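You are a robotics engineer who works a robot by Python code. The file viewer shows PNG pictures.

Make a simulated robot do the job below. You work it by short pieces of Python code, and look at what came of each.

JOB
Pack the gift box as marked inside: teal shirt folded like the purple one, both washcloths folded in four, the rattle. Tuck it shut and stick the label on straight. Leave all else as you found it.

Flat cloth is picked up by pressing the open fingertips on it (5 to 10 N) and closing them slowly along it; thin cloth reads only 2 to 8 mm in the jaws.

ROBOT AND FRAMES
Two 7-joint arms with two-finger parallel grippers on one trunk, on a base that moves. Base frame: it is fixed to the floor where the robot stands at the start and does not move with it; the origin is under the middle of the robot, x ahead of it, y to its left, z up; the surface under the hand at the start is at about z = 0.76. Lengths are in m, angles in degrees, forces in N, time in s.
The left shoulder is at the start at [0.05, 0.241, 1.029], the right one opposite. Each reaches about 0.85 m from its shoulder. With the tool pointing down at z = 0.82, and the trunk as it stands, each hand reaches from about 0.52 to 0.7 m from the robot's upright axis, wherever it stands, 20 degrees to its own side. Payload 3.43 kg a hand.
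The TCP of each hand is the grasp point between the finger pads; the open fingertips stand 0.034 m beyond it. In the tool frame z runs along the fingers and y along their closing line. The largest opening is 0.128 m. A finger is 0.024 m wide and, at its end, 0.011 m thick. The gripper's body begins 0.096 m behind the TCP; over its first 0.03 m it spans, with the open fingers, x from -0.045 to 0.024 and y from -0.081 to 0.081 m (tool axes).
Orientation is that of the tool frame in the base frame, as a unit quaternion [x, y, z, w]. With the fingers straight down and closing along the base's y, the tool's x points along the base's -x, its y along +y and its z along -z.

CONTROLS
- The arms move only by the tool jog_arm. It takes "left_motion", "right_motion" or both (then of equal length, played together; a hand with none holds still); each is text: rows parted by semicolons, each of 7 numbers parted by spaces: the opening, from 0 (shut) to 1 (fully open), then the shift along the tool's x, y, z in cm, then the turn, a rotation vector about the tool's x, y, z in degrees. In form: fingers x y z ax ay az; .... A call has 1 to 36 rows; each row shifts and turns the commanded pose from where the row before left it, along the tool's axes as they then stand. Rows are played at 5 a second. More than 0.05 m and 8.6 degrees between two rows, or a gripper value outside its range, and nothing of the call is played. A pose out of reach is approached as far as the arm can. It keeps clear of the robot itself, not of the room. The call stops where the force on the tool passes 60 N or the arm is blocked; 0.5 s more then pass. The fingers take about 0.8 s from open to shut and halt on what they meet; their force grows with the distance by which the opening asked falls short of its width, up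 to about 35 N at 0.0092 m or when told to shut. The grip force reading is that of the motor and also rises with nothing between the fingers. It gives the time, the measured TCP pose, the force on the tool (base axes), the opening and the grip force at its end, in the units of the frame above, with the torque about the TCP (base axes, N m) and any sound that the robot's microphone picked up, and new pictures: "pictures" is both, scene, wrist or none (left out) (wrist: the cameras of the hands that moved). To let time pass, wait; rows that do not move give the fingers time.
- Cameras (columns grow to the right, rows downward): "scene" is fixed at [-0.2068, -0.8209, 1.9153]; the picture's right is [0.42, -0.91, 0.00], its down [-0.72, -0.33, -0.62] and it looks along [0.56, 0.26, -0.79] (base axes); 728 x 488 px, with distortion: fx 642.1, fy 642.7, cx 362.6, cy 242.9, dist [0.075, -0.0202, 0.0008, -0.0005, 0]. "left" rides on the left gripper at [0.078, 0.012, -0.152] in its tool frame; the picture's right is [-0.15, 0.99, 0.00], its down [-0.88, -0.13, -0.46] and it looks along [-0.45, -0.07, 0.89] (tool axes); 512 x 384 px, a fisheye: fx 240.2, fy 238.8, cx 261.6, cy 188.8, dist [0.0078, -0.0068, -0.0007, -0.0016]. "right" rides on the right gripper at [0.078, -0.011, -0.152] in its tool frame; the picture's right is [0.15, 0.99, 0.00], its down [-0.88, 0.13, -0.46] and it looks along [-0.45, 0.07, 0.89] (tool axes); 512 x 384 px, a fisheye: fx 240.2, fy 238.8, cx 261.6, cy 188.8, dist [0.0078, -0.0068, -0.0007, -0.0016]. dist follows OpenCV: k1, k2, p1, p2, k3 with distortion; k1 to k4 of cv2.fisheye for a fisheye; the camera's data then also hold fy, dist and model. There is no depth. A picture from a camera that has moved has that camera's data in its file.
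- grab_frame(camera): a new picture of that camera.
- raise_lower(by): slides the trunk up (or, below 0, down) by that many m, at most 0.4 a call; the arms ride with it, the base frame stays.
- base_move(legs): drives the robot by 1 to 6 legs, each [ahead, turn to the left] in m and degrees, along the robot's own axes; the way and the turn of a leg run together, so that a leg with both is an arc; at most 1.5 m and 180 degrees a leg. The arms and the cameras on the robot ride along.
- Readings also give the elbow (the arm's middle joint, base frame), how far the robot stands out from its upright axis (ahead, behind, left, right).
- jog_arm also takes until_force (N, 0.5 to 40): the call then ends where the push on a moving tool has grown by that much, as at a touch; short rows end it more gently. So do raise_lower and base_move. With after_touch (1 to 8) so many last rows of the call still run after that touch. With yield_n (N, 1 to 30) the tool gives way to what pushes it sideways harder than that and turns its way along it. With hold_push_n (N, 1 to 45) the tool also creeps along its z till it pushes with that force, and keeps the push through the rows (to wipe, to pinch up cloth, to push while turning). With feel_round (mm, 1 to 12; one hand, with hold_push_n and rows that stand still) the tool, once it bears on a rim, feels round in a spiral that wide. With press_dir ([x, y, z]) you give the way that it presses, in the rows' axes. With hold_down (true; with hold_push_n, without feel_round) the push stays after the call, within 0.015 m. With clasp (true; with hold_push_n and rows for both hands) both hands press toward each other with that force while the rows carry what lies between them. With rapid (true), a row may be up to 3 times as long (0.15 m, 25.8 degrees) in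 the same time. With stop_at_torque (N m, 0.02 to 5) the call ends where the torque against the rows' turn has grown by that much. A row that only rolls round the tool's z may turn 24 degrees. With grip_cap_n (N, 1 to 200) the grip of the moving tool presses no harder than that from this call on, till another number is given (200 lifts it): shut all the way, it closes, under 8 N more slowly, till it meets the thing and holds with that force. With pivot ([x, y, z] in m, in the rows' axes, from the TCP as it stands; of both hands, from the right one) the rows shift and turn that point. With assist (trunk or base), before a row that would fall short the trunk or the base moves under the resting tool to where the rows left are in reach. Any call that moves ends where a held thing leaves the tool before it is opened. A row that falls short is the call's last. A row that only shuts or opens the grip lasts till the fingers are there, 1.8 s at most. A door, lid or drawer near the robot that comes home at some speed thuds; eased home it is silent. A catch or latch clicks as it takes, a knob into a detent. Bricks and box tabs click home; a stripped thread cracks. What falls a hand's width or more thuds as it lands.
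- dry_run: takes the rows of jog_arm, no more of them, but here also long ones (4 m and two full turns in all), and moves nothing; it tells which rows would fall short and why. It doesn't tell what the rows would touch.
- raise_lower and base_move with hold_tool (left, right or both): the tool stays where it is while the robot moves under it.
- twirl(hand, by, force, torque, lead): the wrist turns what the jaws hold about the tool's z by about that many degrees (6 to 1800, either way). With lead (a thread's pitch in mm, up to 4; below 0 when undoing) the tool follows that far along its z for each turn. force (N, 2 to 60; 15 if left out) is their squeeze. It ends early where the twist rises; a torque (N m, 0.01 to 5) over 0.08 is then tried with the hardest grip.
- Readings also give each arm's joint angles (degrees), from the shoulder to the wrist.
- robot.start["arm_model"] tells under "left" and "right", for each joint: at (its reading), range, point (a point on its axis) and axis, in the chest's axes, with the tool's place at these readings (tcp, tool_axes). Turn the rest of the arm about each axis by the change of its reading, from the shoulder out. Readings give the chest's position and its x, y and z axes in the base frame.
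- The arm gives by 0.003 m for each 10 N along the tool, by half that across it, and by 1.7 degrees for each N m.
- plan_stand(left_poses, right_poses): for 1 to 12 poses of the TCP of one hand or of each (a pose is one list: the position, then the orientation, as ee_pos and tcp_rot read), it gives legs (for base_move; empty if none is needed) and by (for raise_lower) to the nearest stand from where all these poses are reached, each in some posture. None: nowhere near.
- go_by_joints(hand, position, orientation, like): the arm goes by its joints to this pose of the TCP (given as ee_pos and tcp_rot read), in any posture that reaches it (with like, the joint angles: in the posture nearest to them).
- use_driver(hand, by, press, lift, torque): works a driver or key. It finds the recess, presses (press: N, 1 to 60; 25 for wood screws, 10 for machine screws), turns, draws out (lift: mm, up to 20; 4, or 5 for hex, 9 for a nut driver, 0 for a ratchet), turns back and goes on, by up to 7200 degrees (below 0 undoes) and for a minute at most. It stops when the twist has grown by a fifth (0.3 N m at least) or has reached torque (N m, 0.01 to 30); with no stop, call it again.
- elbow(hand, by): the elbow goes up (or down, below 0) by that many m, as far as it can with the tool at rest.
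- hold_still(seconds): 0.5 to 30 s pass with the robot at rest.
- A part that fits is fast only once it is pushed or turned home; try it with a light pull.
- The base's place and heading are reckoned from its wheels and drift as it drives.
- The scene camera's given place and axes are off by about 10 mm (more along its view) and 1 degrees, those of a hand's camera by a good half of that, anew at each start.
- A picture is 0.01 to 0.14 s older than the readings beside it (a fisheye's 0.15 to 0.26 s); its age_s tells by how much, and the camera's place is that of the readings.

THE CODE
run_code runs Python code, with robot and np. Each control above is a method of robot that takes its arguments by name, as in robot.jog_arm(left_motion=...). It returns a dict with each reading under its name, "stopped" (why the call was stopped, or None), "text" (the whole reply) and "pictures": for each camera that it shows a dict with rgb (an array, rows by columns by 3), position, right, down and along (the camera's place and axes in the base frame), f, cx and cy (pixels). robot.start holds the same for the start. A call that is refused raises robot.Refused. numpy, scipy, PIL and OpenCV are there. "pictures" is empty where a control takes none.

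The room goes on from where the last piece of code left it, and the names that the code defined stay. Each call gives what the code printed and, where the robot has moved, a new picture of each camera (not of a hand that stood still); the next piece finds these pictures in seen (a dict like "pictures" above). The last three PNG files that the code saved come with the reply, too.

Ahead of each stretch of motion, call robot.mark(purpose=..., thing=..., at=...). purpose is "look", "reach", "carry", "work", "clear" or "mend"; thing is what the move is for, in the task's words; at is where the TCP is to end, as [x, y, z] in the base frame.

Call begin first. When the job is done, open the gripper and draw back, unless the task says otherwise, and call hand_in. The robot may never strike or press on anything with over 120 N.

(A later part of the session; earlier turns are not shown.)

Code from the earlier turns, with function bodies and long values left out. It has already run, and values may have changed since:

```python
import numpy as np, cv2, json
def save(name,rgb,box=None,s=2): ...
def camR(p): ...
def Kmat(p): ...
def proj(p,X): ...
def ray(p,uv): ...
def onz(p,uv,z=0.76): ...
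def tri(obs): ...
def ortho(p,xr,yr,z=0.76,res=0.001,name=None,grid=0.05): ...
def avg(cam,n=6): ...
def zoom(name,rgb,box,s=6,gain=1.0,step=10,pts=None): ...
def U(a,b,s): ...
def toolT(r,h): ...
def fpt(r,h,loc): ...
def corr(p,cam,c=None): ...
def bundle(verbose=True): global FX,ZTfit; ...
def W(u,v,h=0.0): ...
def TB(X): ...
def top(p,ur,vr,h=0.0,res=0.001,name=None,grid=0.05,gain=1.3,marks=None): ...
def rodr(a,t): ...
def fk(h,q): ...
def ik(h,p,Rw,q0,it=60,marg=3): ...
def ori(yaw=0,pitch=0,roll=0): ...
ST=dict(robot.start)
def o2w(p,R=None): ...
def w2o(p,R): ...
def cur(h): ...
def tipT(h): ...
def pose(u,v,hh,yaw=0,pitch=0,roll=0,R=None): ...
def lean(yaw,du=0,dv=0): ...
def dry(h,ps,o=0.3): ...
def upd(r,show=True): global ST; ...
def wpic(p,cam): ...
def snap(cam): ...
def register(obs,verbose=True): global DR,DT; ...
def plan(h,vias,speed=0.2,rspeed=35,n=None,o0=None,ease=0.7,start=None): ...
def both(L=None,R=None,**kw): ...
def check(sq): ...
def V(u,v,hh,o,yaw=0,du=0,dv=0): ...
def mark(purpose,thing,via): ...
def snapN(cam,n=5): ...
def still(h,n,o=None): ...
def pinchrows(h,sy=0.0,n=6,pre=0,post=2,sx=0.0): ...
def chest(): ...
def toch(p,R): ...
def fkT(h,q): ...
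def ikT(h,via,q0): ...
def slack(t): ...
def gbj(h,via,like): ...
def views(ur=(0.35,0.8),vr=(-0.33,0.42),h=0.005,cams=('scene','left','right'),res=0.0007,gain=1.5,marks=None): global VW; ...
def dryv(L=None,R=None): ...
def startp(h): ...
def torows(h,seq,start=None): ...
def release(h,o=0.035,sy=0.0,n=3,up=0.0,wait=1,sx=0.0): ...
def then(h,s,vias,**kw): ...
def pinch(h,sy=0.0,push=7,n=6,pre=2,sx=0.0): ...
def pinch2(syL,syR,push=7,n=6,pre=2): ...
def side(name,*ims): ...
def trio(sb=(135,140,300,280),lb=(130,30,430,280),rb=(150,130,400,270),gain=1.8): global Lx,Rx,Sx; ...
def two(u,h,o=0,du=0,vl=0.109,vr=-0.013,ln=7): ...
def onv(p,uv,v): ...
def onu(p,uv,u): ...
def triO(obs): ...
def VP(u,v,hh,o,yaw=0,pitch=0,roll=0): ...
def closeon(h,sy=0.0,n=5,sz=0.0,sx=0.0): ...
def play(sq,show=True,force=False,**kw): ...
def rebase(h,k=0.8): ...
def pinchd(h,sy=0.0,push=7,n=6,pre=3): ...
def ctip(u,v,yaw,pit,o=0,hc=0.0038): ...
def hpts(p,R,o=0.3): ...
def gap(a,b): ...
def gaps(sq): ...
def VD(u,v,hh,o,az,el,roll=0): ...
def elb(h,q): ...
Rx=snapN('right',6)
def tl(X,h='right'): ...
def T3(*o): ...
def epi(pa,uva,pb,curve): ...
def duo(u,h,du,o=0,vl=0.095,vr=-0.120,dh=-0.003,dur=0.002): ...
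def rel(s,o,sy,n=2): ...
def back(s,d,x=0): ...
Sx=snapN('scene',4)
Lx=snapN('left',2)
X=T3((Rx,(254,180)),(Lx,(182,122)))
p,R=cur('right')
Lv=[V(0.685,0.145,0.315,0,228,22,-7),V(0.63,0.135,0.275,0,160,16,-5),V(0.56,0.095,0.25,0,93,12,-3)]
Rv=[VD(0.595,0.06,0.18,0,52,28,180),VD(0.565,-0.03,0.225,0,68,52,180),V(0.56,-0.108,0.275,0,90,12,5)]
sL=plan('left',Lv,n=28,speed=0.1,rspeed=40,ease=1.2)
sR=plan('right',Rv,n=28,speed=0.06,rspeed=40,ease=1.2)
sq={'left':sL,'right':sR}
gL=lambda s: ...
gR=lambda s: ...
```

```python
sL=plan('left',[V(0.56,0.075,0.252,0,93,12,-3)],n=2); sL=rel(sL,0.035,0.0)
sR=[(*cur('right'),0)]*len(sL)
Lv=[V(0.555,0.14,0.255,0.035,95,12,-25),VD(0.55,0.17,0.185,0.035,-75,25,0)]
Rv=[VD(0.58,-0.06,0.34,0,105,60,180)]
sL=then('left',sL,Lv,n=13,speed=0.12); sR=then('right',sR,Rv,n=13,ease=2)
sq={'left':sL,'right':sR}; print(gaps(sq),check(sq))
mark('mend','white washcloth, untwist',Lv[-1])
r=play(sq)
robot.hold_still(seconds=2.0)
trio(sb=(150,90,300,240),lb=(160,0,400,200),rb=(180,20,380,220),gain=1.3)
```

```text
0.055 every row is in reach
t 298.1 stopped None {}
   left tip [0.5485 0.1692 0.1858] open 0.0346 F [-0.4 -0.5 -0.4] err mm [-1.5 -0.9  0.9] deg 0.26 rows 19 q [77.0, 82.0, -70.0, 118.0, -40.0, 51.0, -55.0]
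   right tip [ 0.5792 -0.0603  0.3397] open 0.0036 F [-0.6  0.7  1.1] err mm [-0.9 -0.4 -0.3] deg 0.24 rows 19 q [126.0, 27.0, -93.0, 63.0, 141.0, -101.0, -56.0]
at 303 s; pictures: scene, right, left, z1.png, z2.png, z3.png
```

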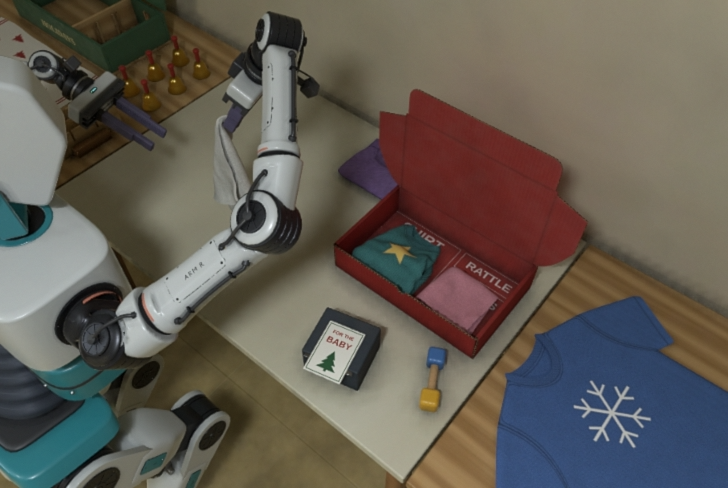

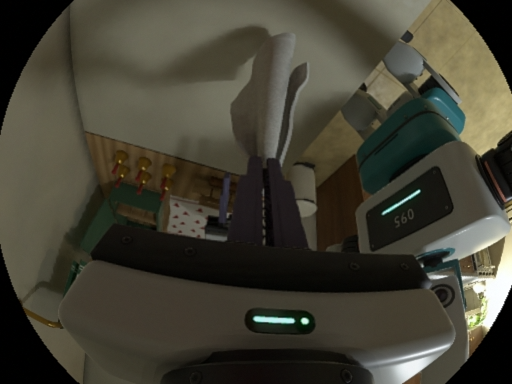

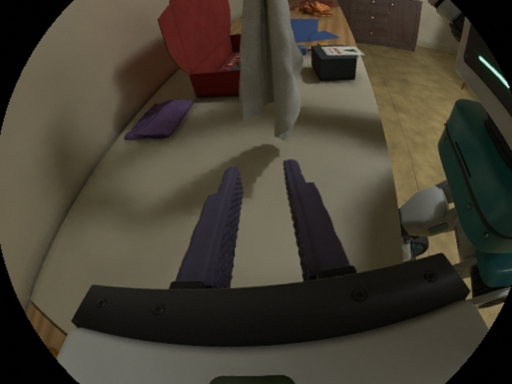

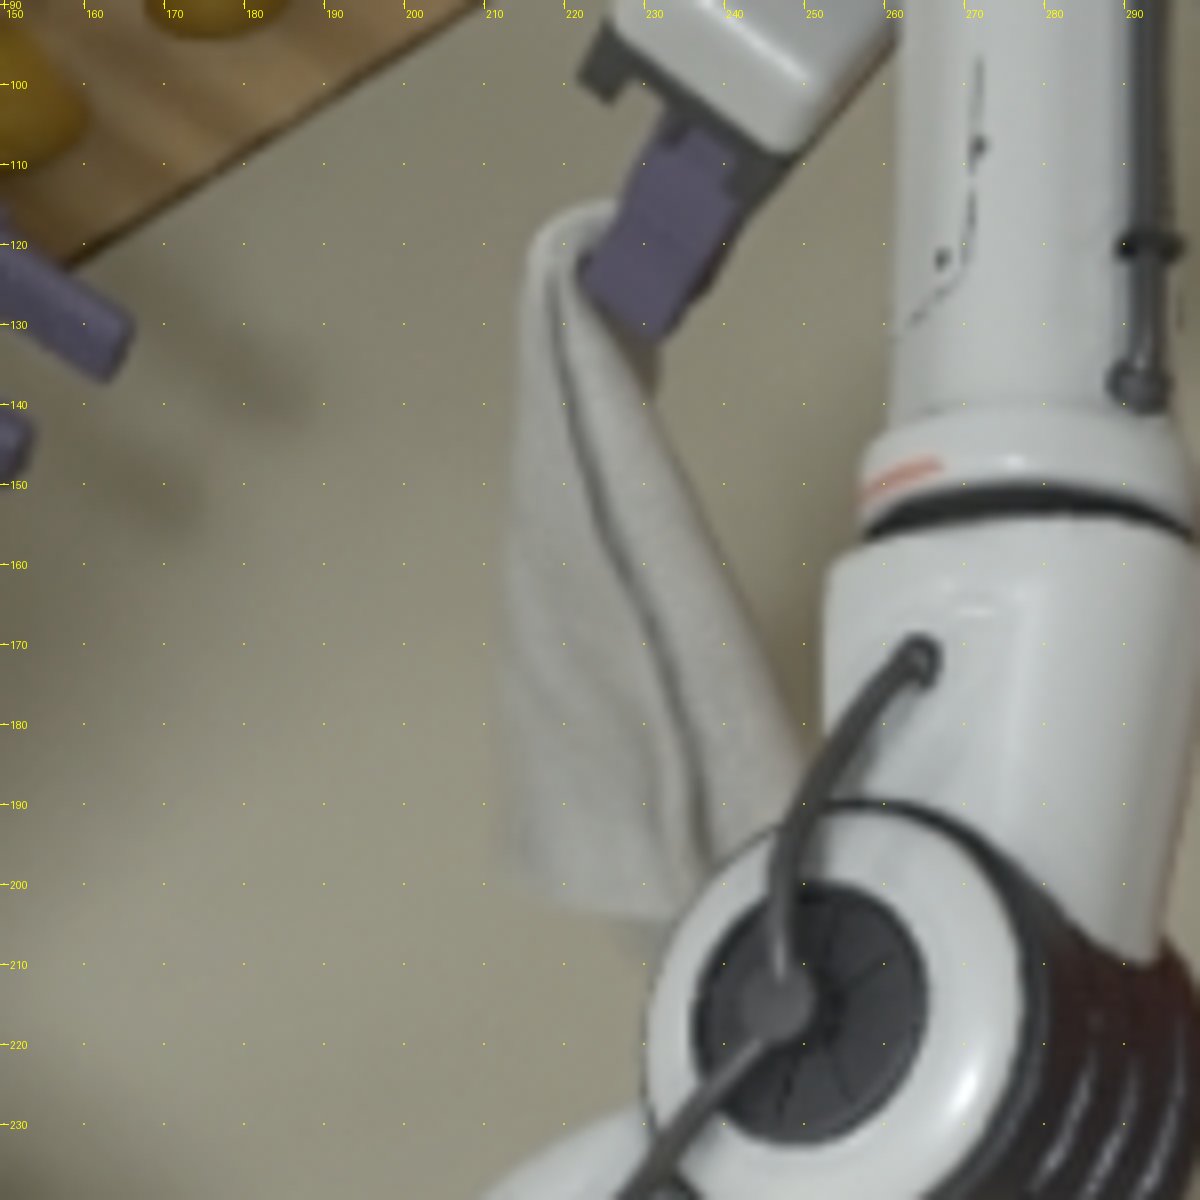

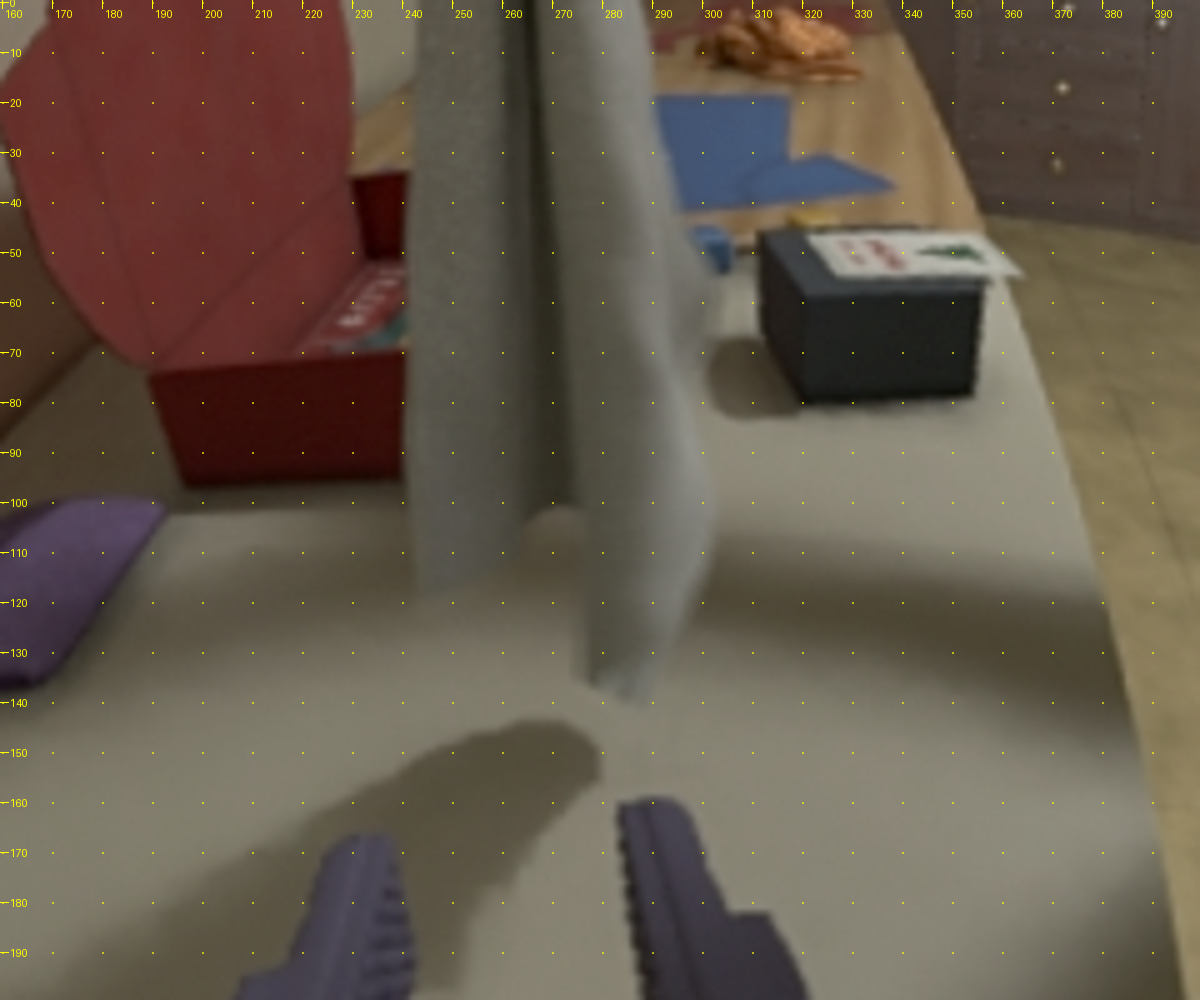

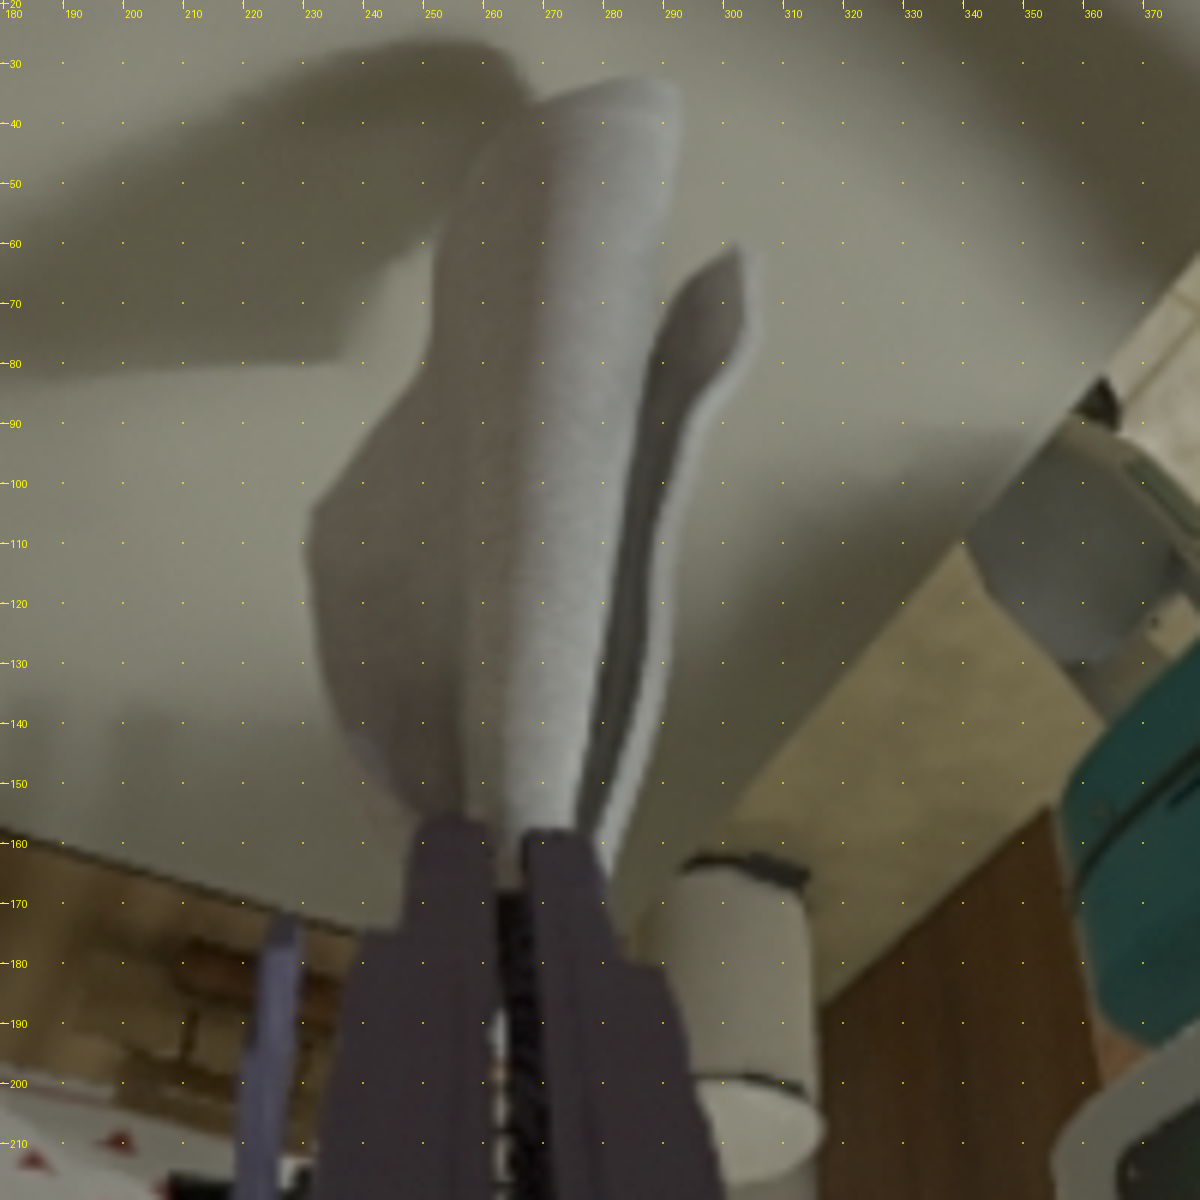

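```python
trio(sb=(200,100,270,220),lb=(225,0,325,150),rb=(215,20,325,180),gain=1.2)
for uv in((303,57),(301,68),(302,100)): T3((Rx,(303,61)),(Lx,uv))
print('D'); T3((Rx,(231,105)),(Lx,(243,120)))
print('fold'); T3((Sx,(213,198)),(Lx,(288,140)));T3((Sx,(213,198)),(Lx,(277,136)))
for s in(0.2,0.25,0.3,0.35): 
    X=Rx['position']+ray(Rx,(303,61)).ravel()*s; print(s,TB(X).round(3),proj(Sx,X).round(),proj(Lx,X).round())
```

```text
[ 0.5438 -0.1008  0.1768] [6.3 4.9]
[ 0.5432 -0.0938  0.16  ] [3.  2.4]
[ 0.5352 -0.0729  0.1096] [1.4 1.3]
D
[0.6096 0.0366 0.1435] [0.9 1.1]
fold
[0.5509 0.0221 0.0974] [0.  0.1]
[0.5592 0.0217 0.0998] [3.9 5.9]
0.2 [[ 0.584 -0.145  0.288]] [[267. 162.]] [[272.  -8.]]
0.25 [[ 0.571 -0.127  0.244]] [[259. 178.]] [[281.  18.]]
0.3 [[ 0.558 -0.109  0.199]] [[251. 193.]] [[289.  45.]]
0.35 [[ 0.546 -0.091  0.154]] [[243. 207.]] [[297.  72.]]
at 303 s; pictures: z2.png, z3.png
```

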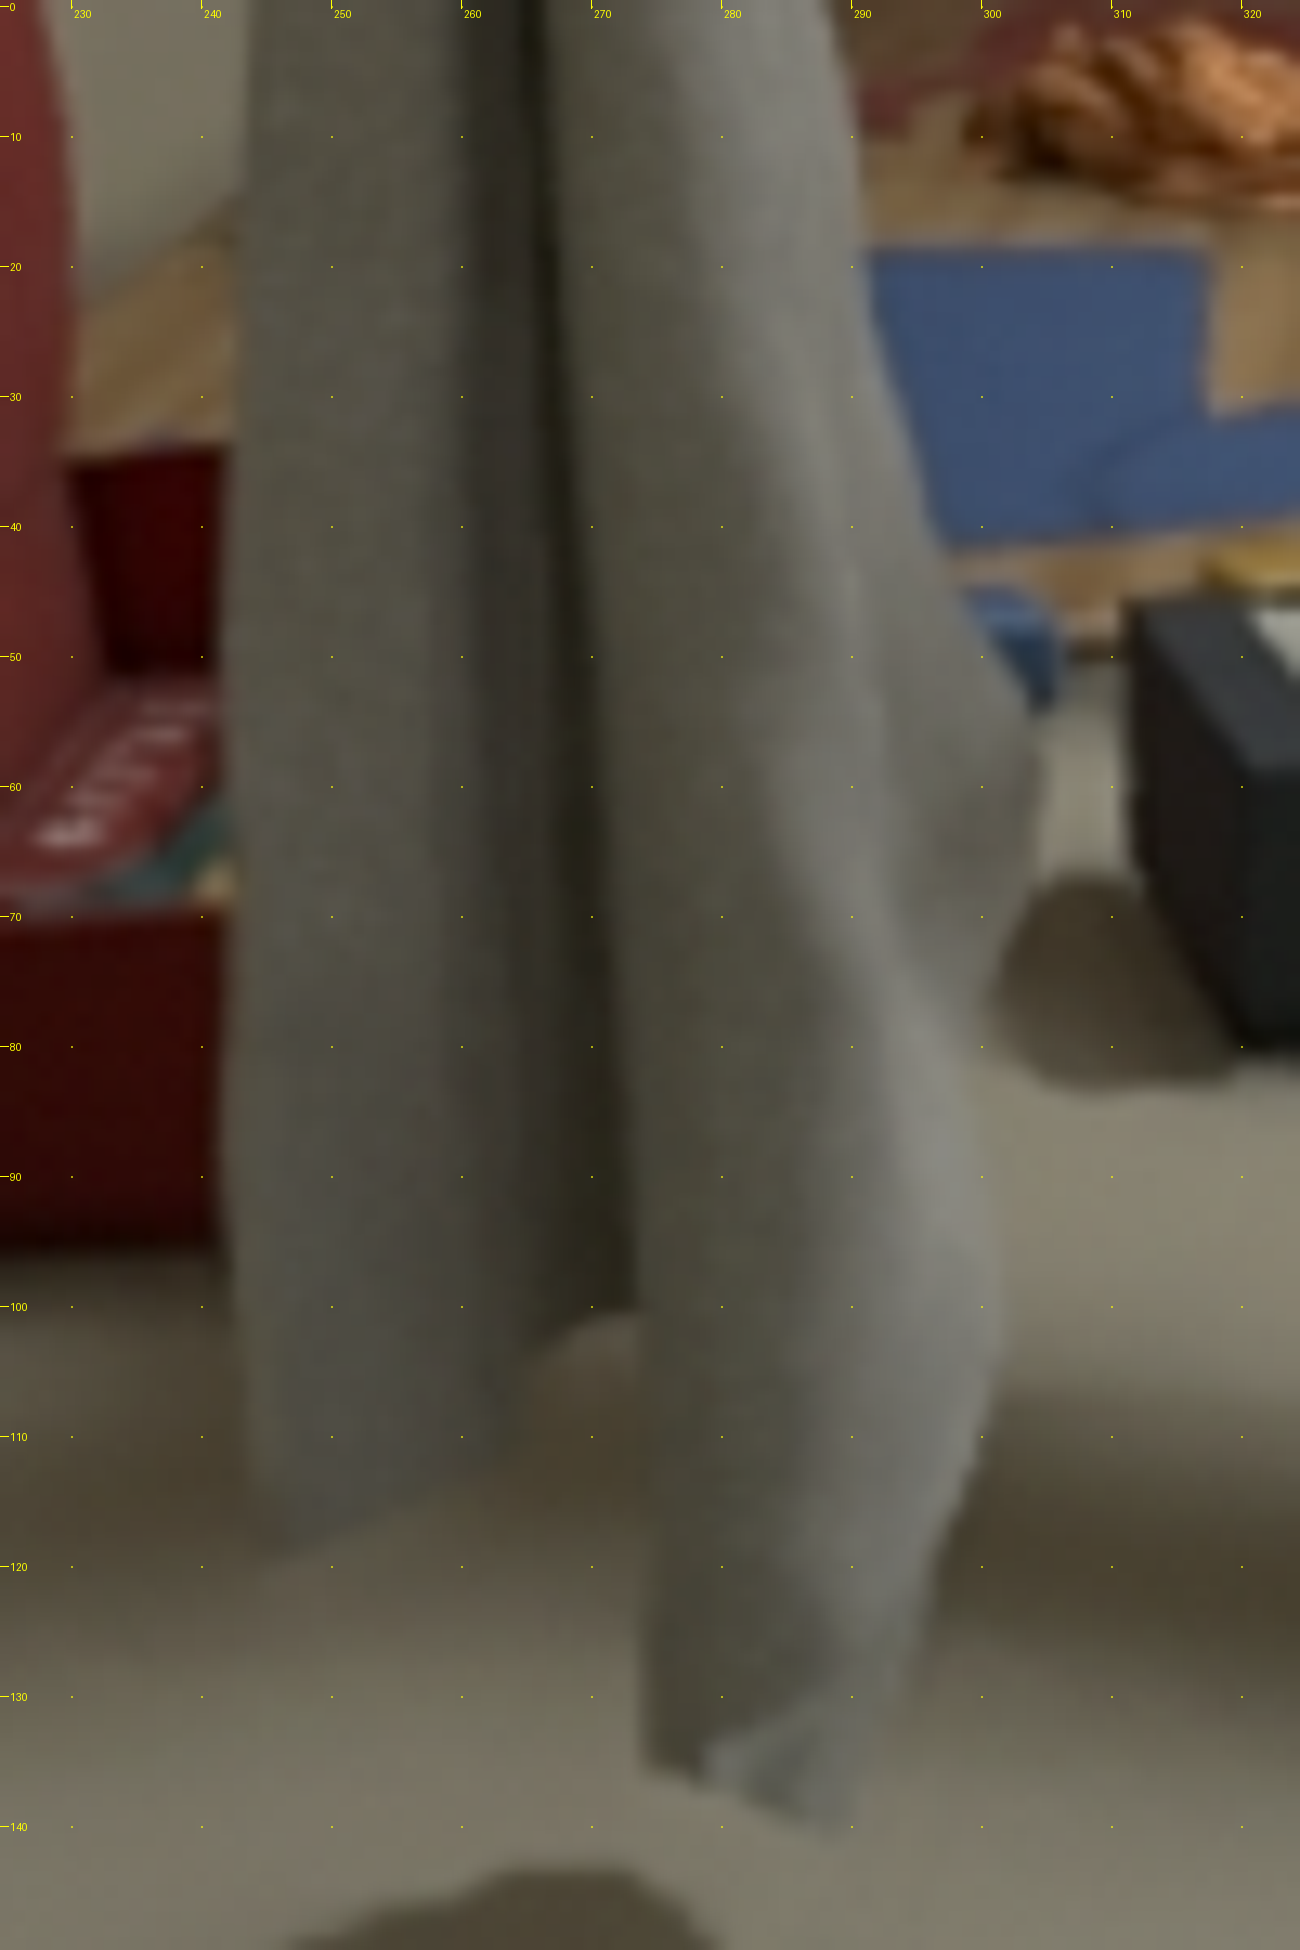

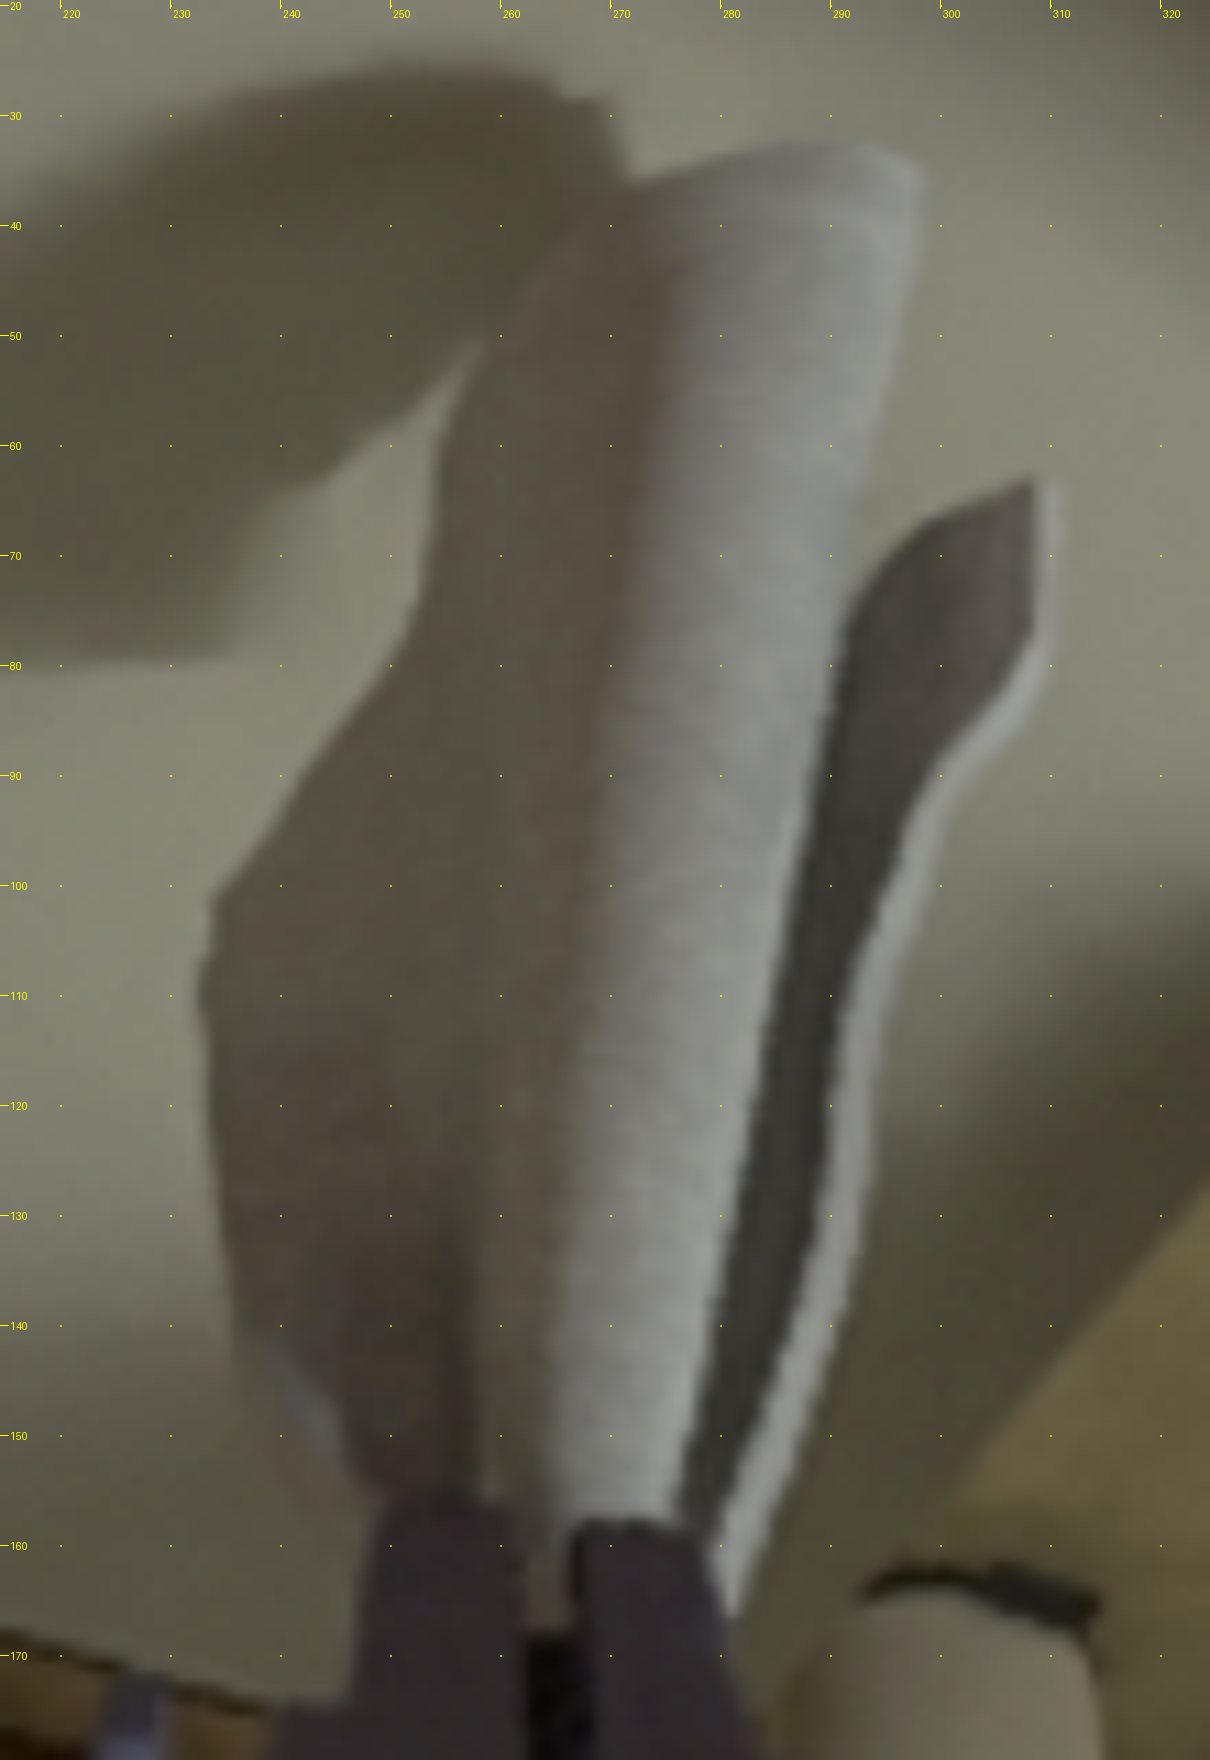

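```python
Rv=[VD(0.65,-0.035,0.345,0,60,58,180),VD(0.72,0.02,0.35,0,10,57,180)]
Lv=[VD(0.585,0.135,0.185,0.032,-48,25,0),VD(0.642,0.08,0.175,0.03,-17,25,0)]
sq=both(Lv,Rv,speed=0.09,rspeed=30,ease=2.0); print(gaps(sq),len(sq['left']),check(sq))
mark('mend','white washcloth, second corner',Lv[-1])
r=play(sq)
robot.hold_still(seconds=1.5)
trio(sb=(180,70,320,200),lb=(190,40,340,200),rb=(220,20,380,190),gain=1.3)
```

```text
0.142 20 every row is in reach
t 307.7 stopped None {}
   left tip [0.6426 0.0794 0.175 ] open 0.0307 F [-0.7 -1.2  0.6] err mm [ 0.7 -0.5  0.2] deg 0.44 rows 20 q [83.0, 42.0, -78.0, 137.0, -150.0, 83.0, 77.0]
   right tip [0.7193 0.0197 0.3499] open 0.0036 F [ 0.1 -0.1 -1.2] err mm [-0.6 -0.2 -0. ] deg 0.3 rows 20 q [141.0, 0.0, -119.0, 56.0, 126.0, -75.0, 38.0]
at 309 s; pictures: scene, right, left, z1.png, z2.png, z3.png
```

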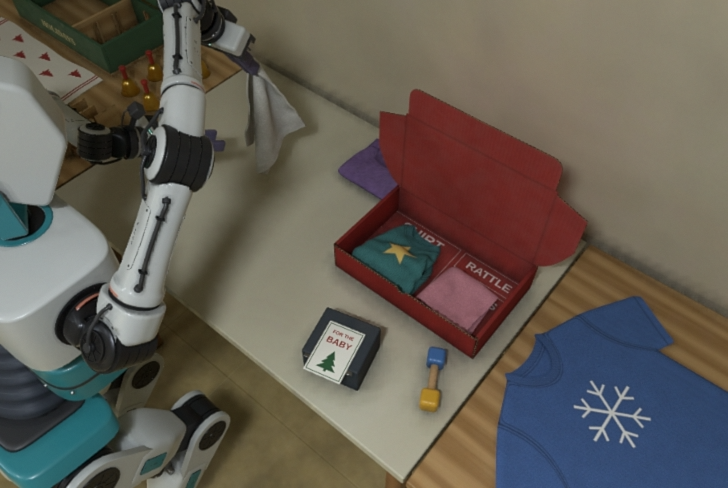

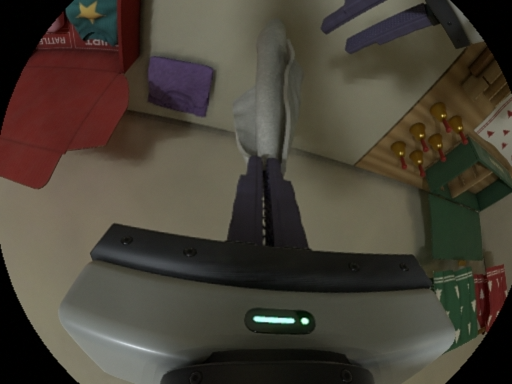

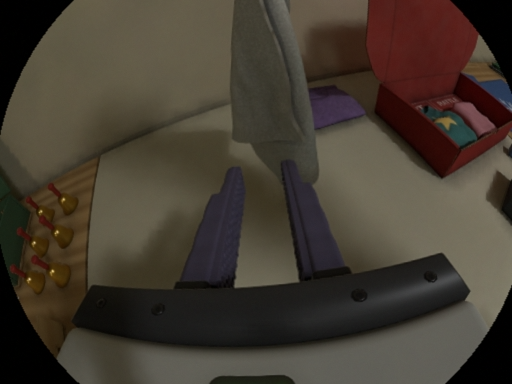

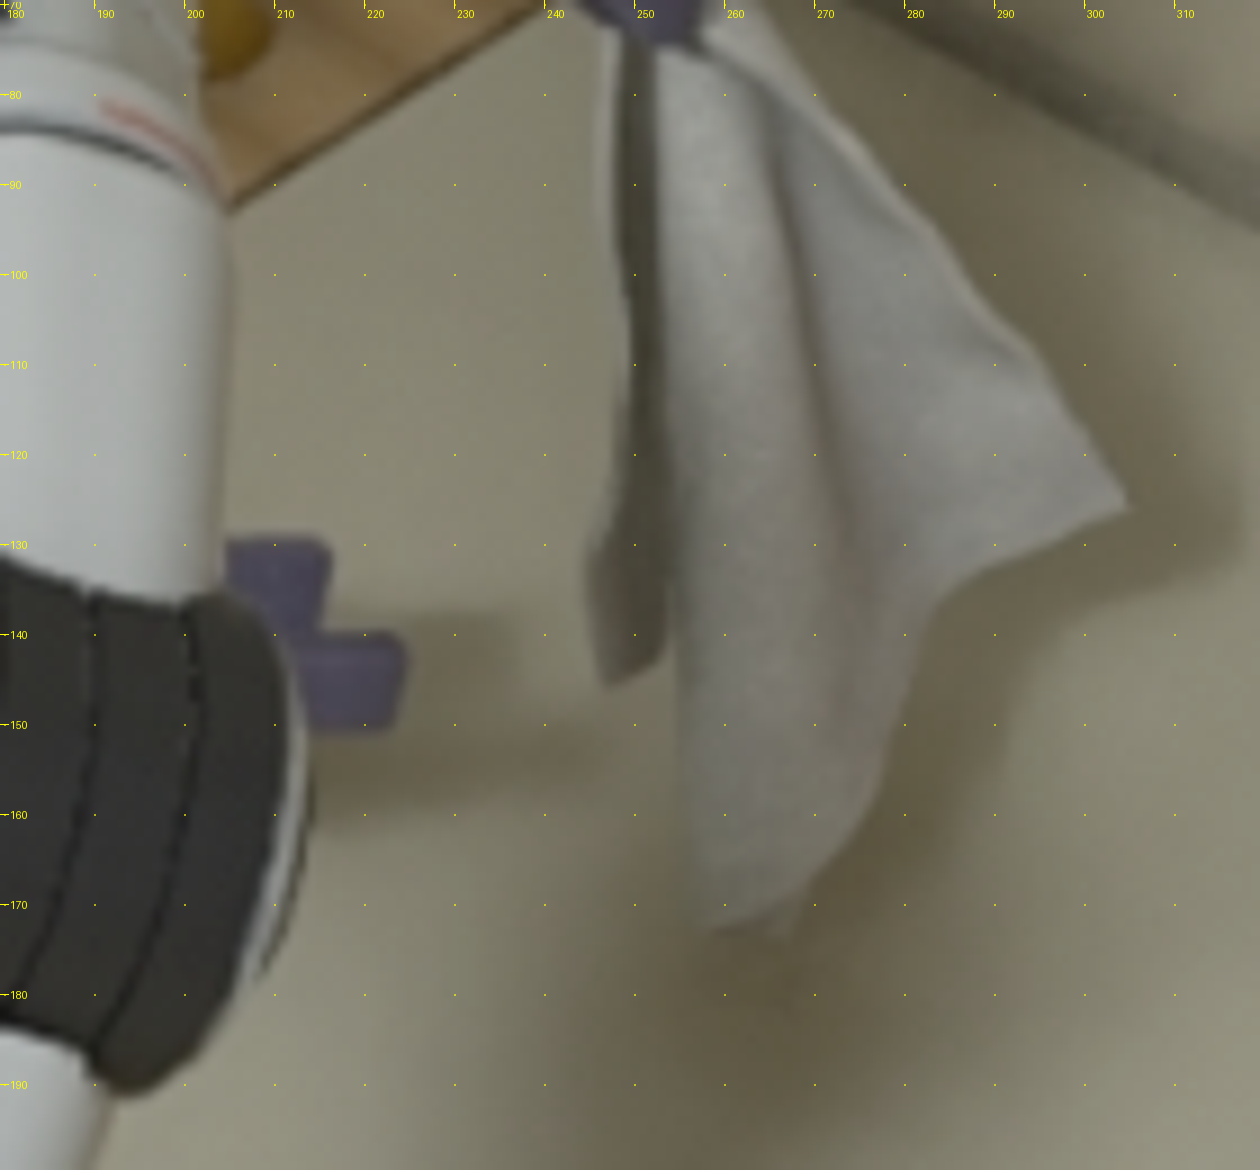

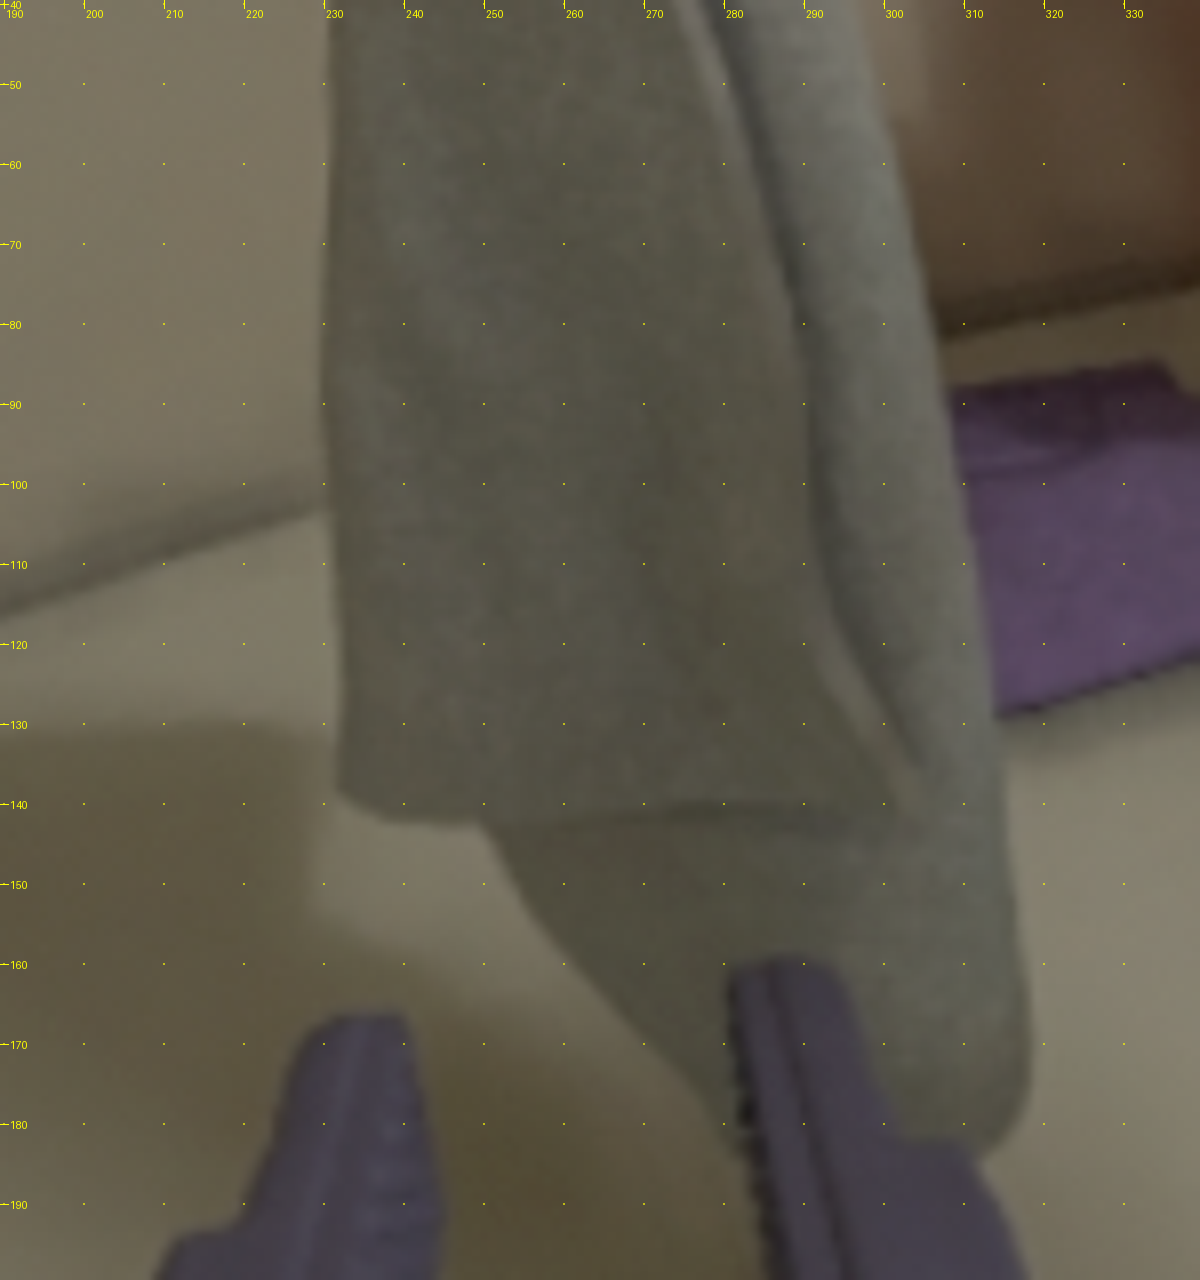

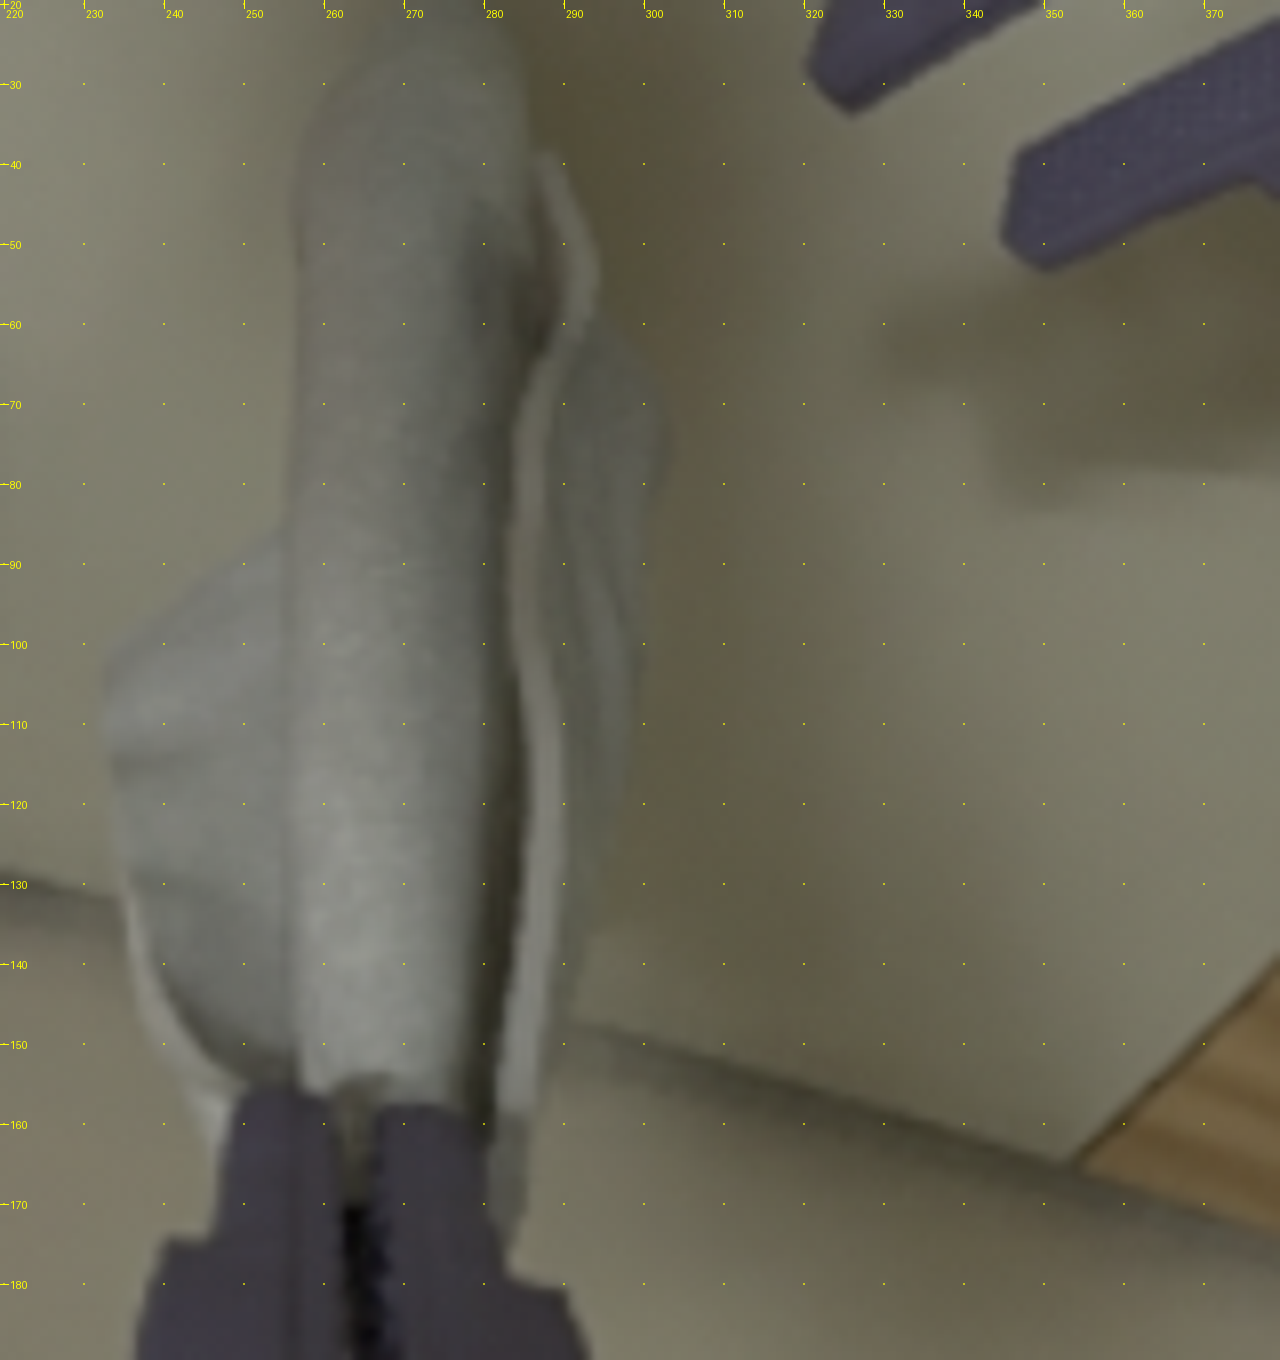

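```python
A=T3((Sx,(247,146)),(Lx,(304,142)),(Rx,(287,38)))
T3((Lx,(304,142)),(Rx,(287,38)))
up=[(304,142),(299,132),(293,122),(290,105),(289,85),(283,62),(276,42)]
for uv in((293,53),(287,70),(285,90)): epi(Rx,uv,Lx,up)
low=[(304,142),(290,140.5),(275,140),(250,142.5),(232,139)]
for uv in((250,144.5),(253,142)): epi(Sx,uv,Lx,low)
T3((Lx,(232,138)),(Rx,(303,74)))
print('second fold'); 
f2=[(305,70),(311,110),(315,140),(318,170)]
for uv in((254,130),(255,150)): epi(Sx,uv,Lx,[(298,70),(304,110),(309,140),(312,170),(305,185)])
```

```text
[0.6741 0.0248 0.1658] [1.  1.1 1.2]
[0.6762 0.0243 0.1647] [0.3 0.2]
(293, 53) [292.3 118.1] [0.6813 0.0338 0.1936] [0.  0.1]
(287, 70) [289.   85.4] [0.6927 0.0303 0.2207] [0.1 0.1]
(285, 90) [280.   53.5] [0.7031 0.032  0.2478] [0.1 0.1]
(250, 144.5) [299.5 141.5] [0.682  0.0265 0.1617] [0.  0.1]
(253, 142) [286.9 140.4] [0.697  0.0337 0.1542] [0. 0.]
[0.74   0.079  0.1398] [5.3 3.9]
second fold
(254, 130) [302.3  98.9] [0.6932 0.0173 0.2025] [0.1 0.3]
(255, 150) [309.5 145.1] [0.6834 0.0142 0.151 ] [0.1 0.2]
at 309 s; pictures: none, as the robot has not moved
```

```python
Lv=[VD(0.652,0.036,0.183,0.025,6,24,0),VD(0.668,0.0275,0.178,0.024,13,24,0),VD(0.697,0.0345,0.165,0.024,15,24,0)]
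sq=both(Lv,None,speed=0.07,rspeed=24); print(gaps(sq),len(sq['left']),check(sq))
mark('mend','white washcloth, second corner',Lv[-1])
r=play(sq)
trio(sb=(210,105,290,180),lb=(200,100,330,230),rb=(240,0,340,100),gain=1.3)
```

```text
0.087 11 every row is in reach
t 311.8 stopped None {}
   left tip [0.6963 0.0346 0.1651] open 0.0247 F [-0.1  0.5 -0.2] err mm [-0.7  0.2  0.2] deg 0.17 rows 11 q [105.0, 5.0, -103.0, 104.0, -138.0, 102.0, 112.0]
at 313 s; pictures: scene, left, z1.png, z2.png, z3.png
```

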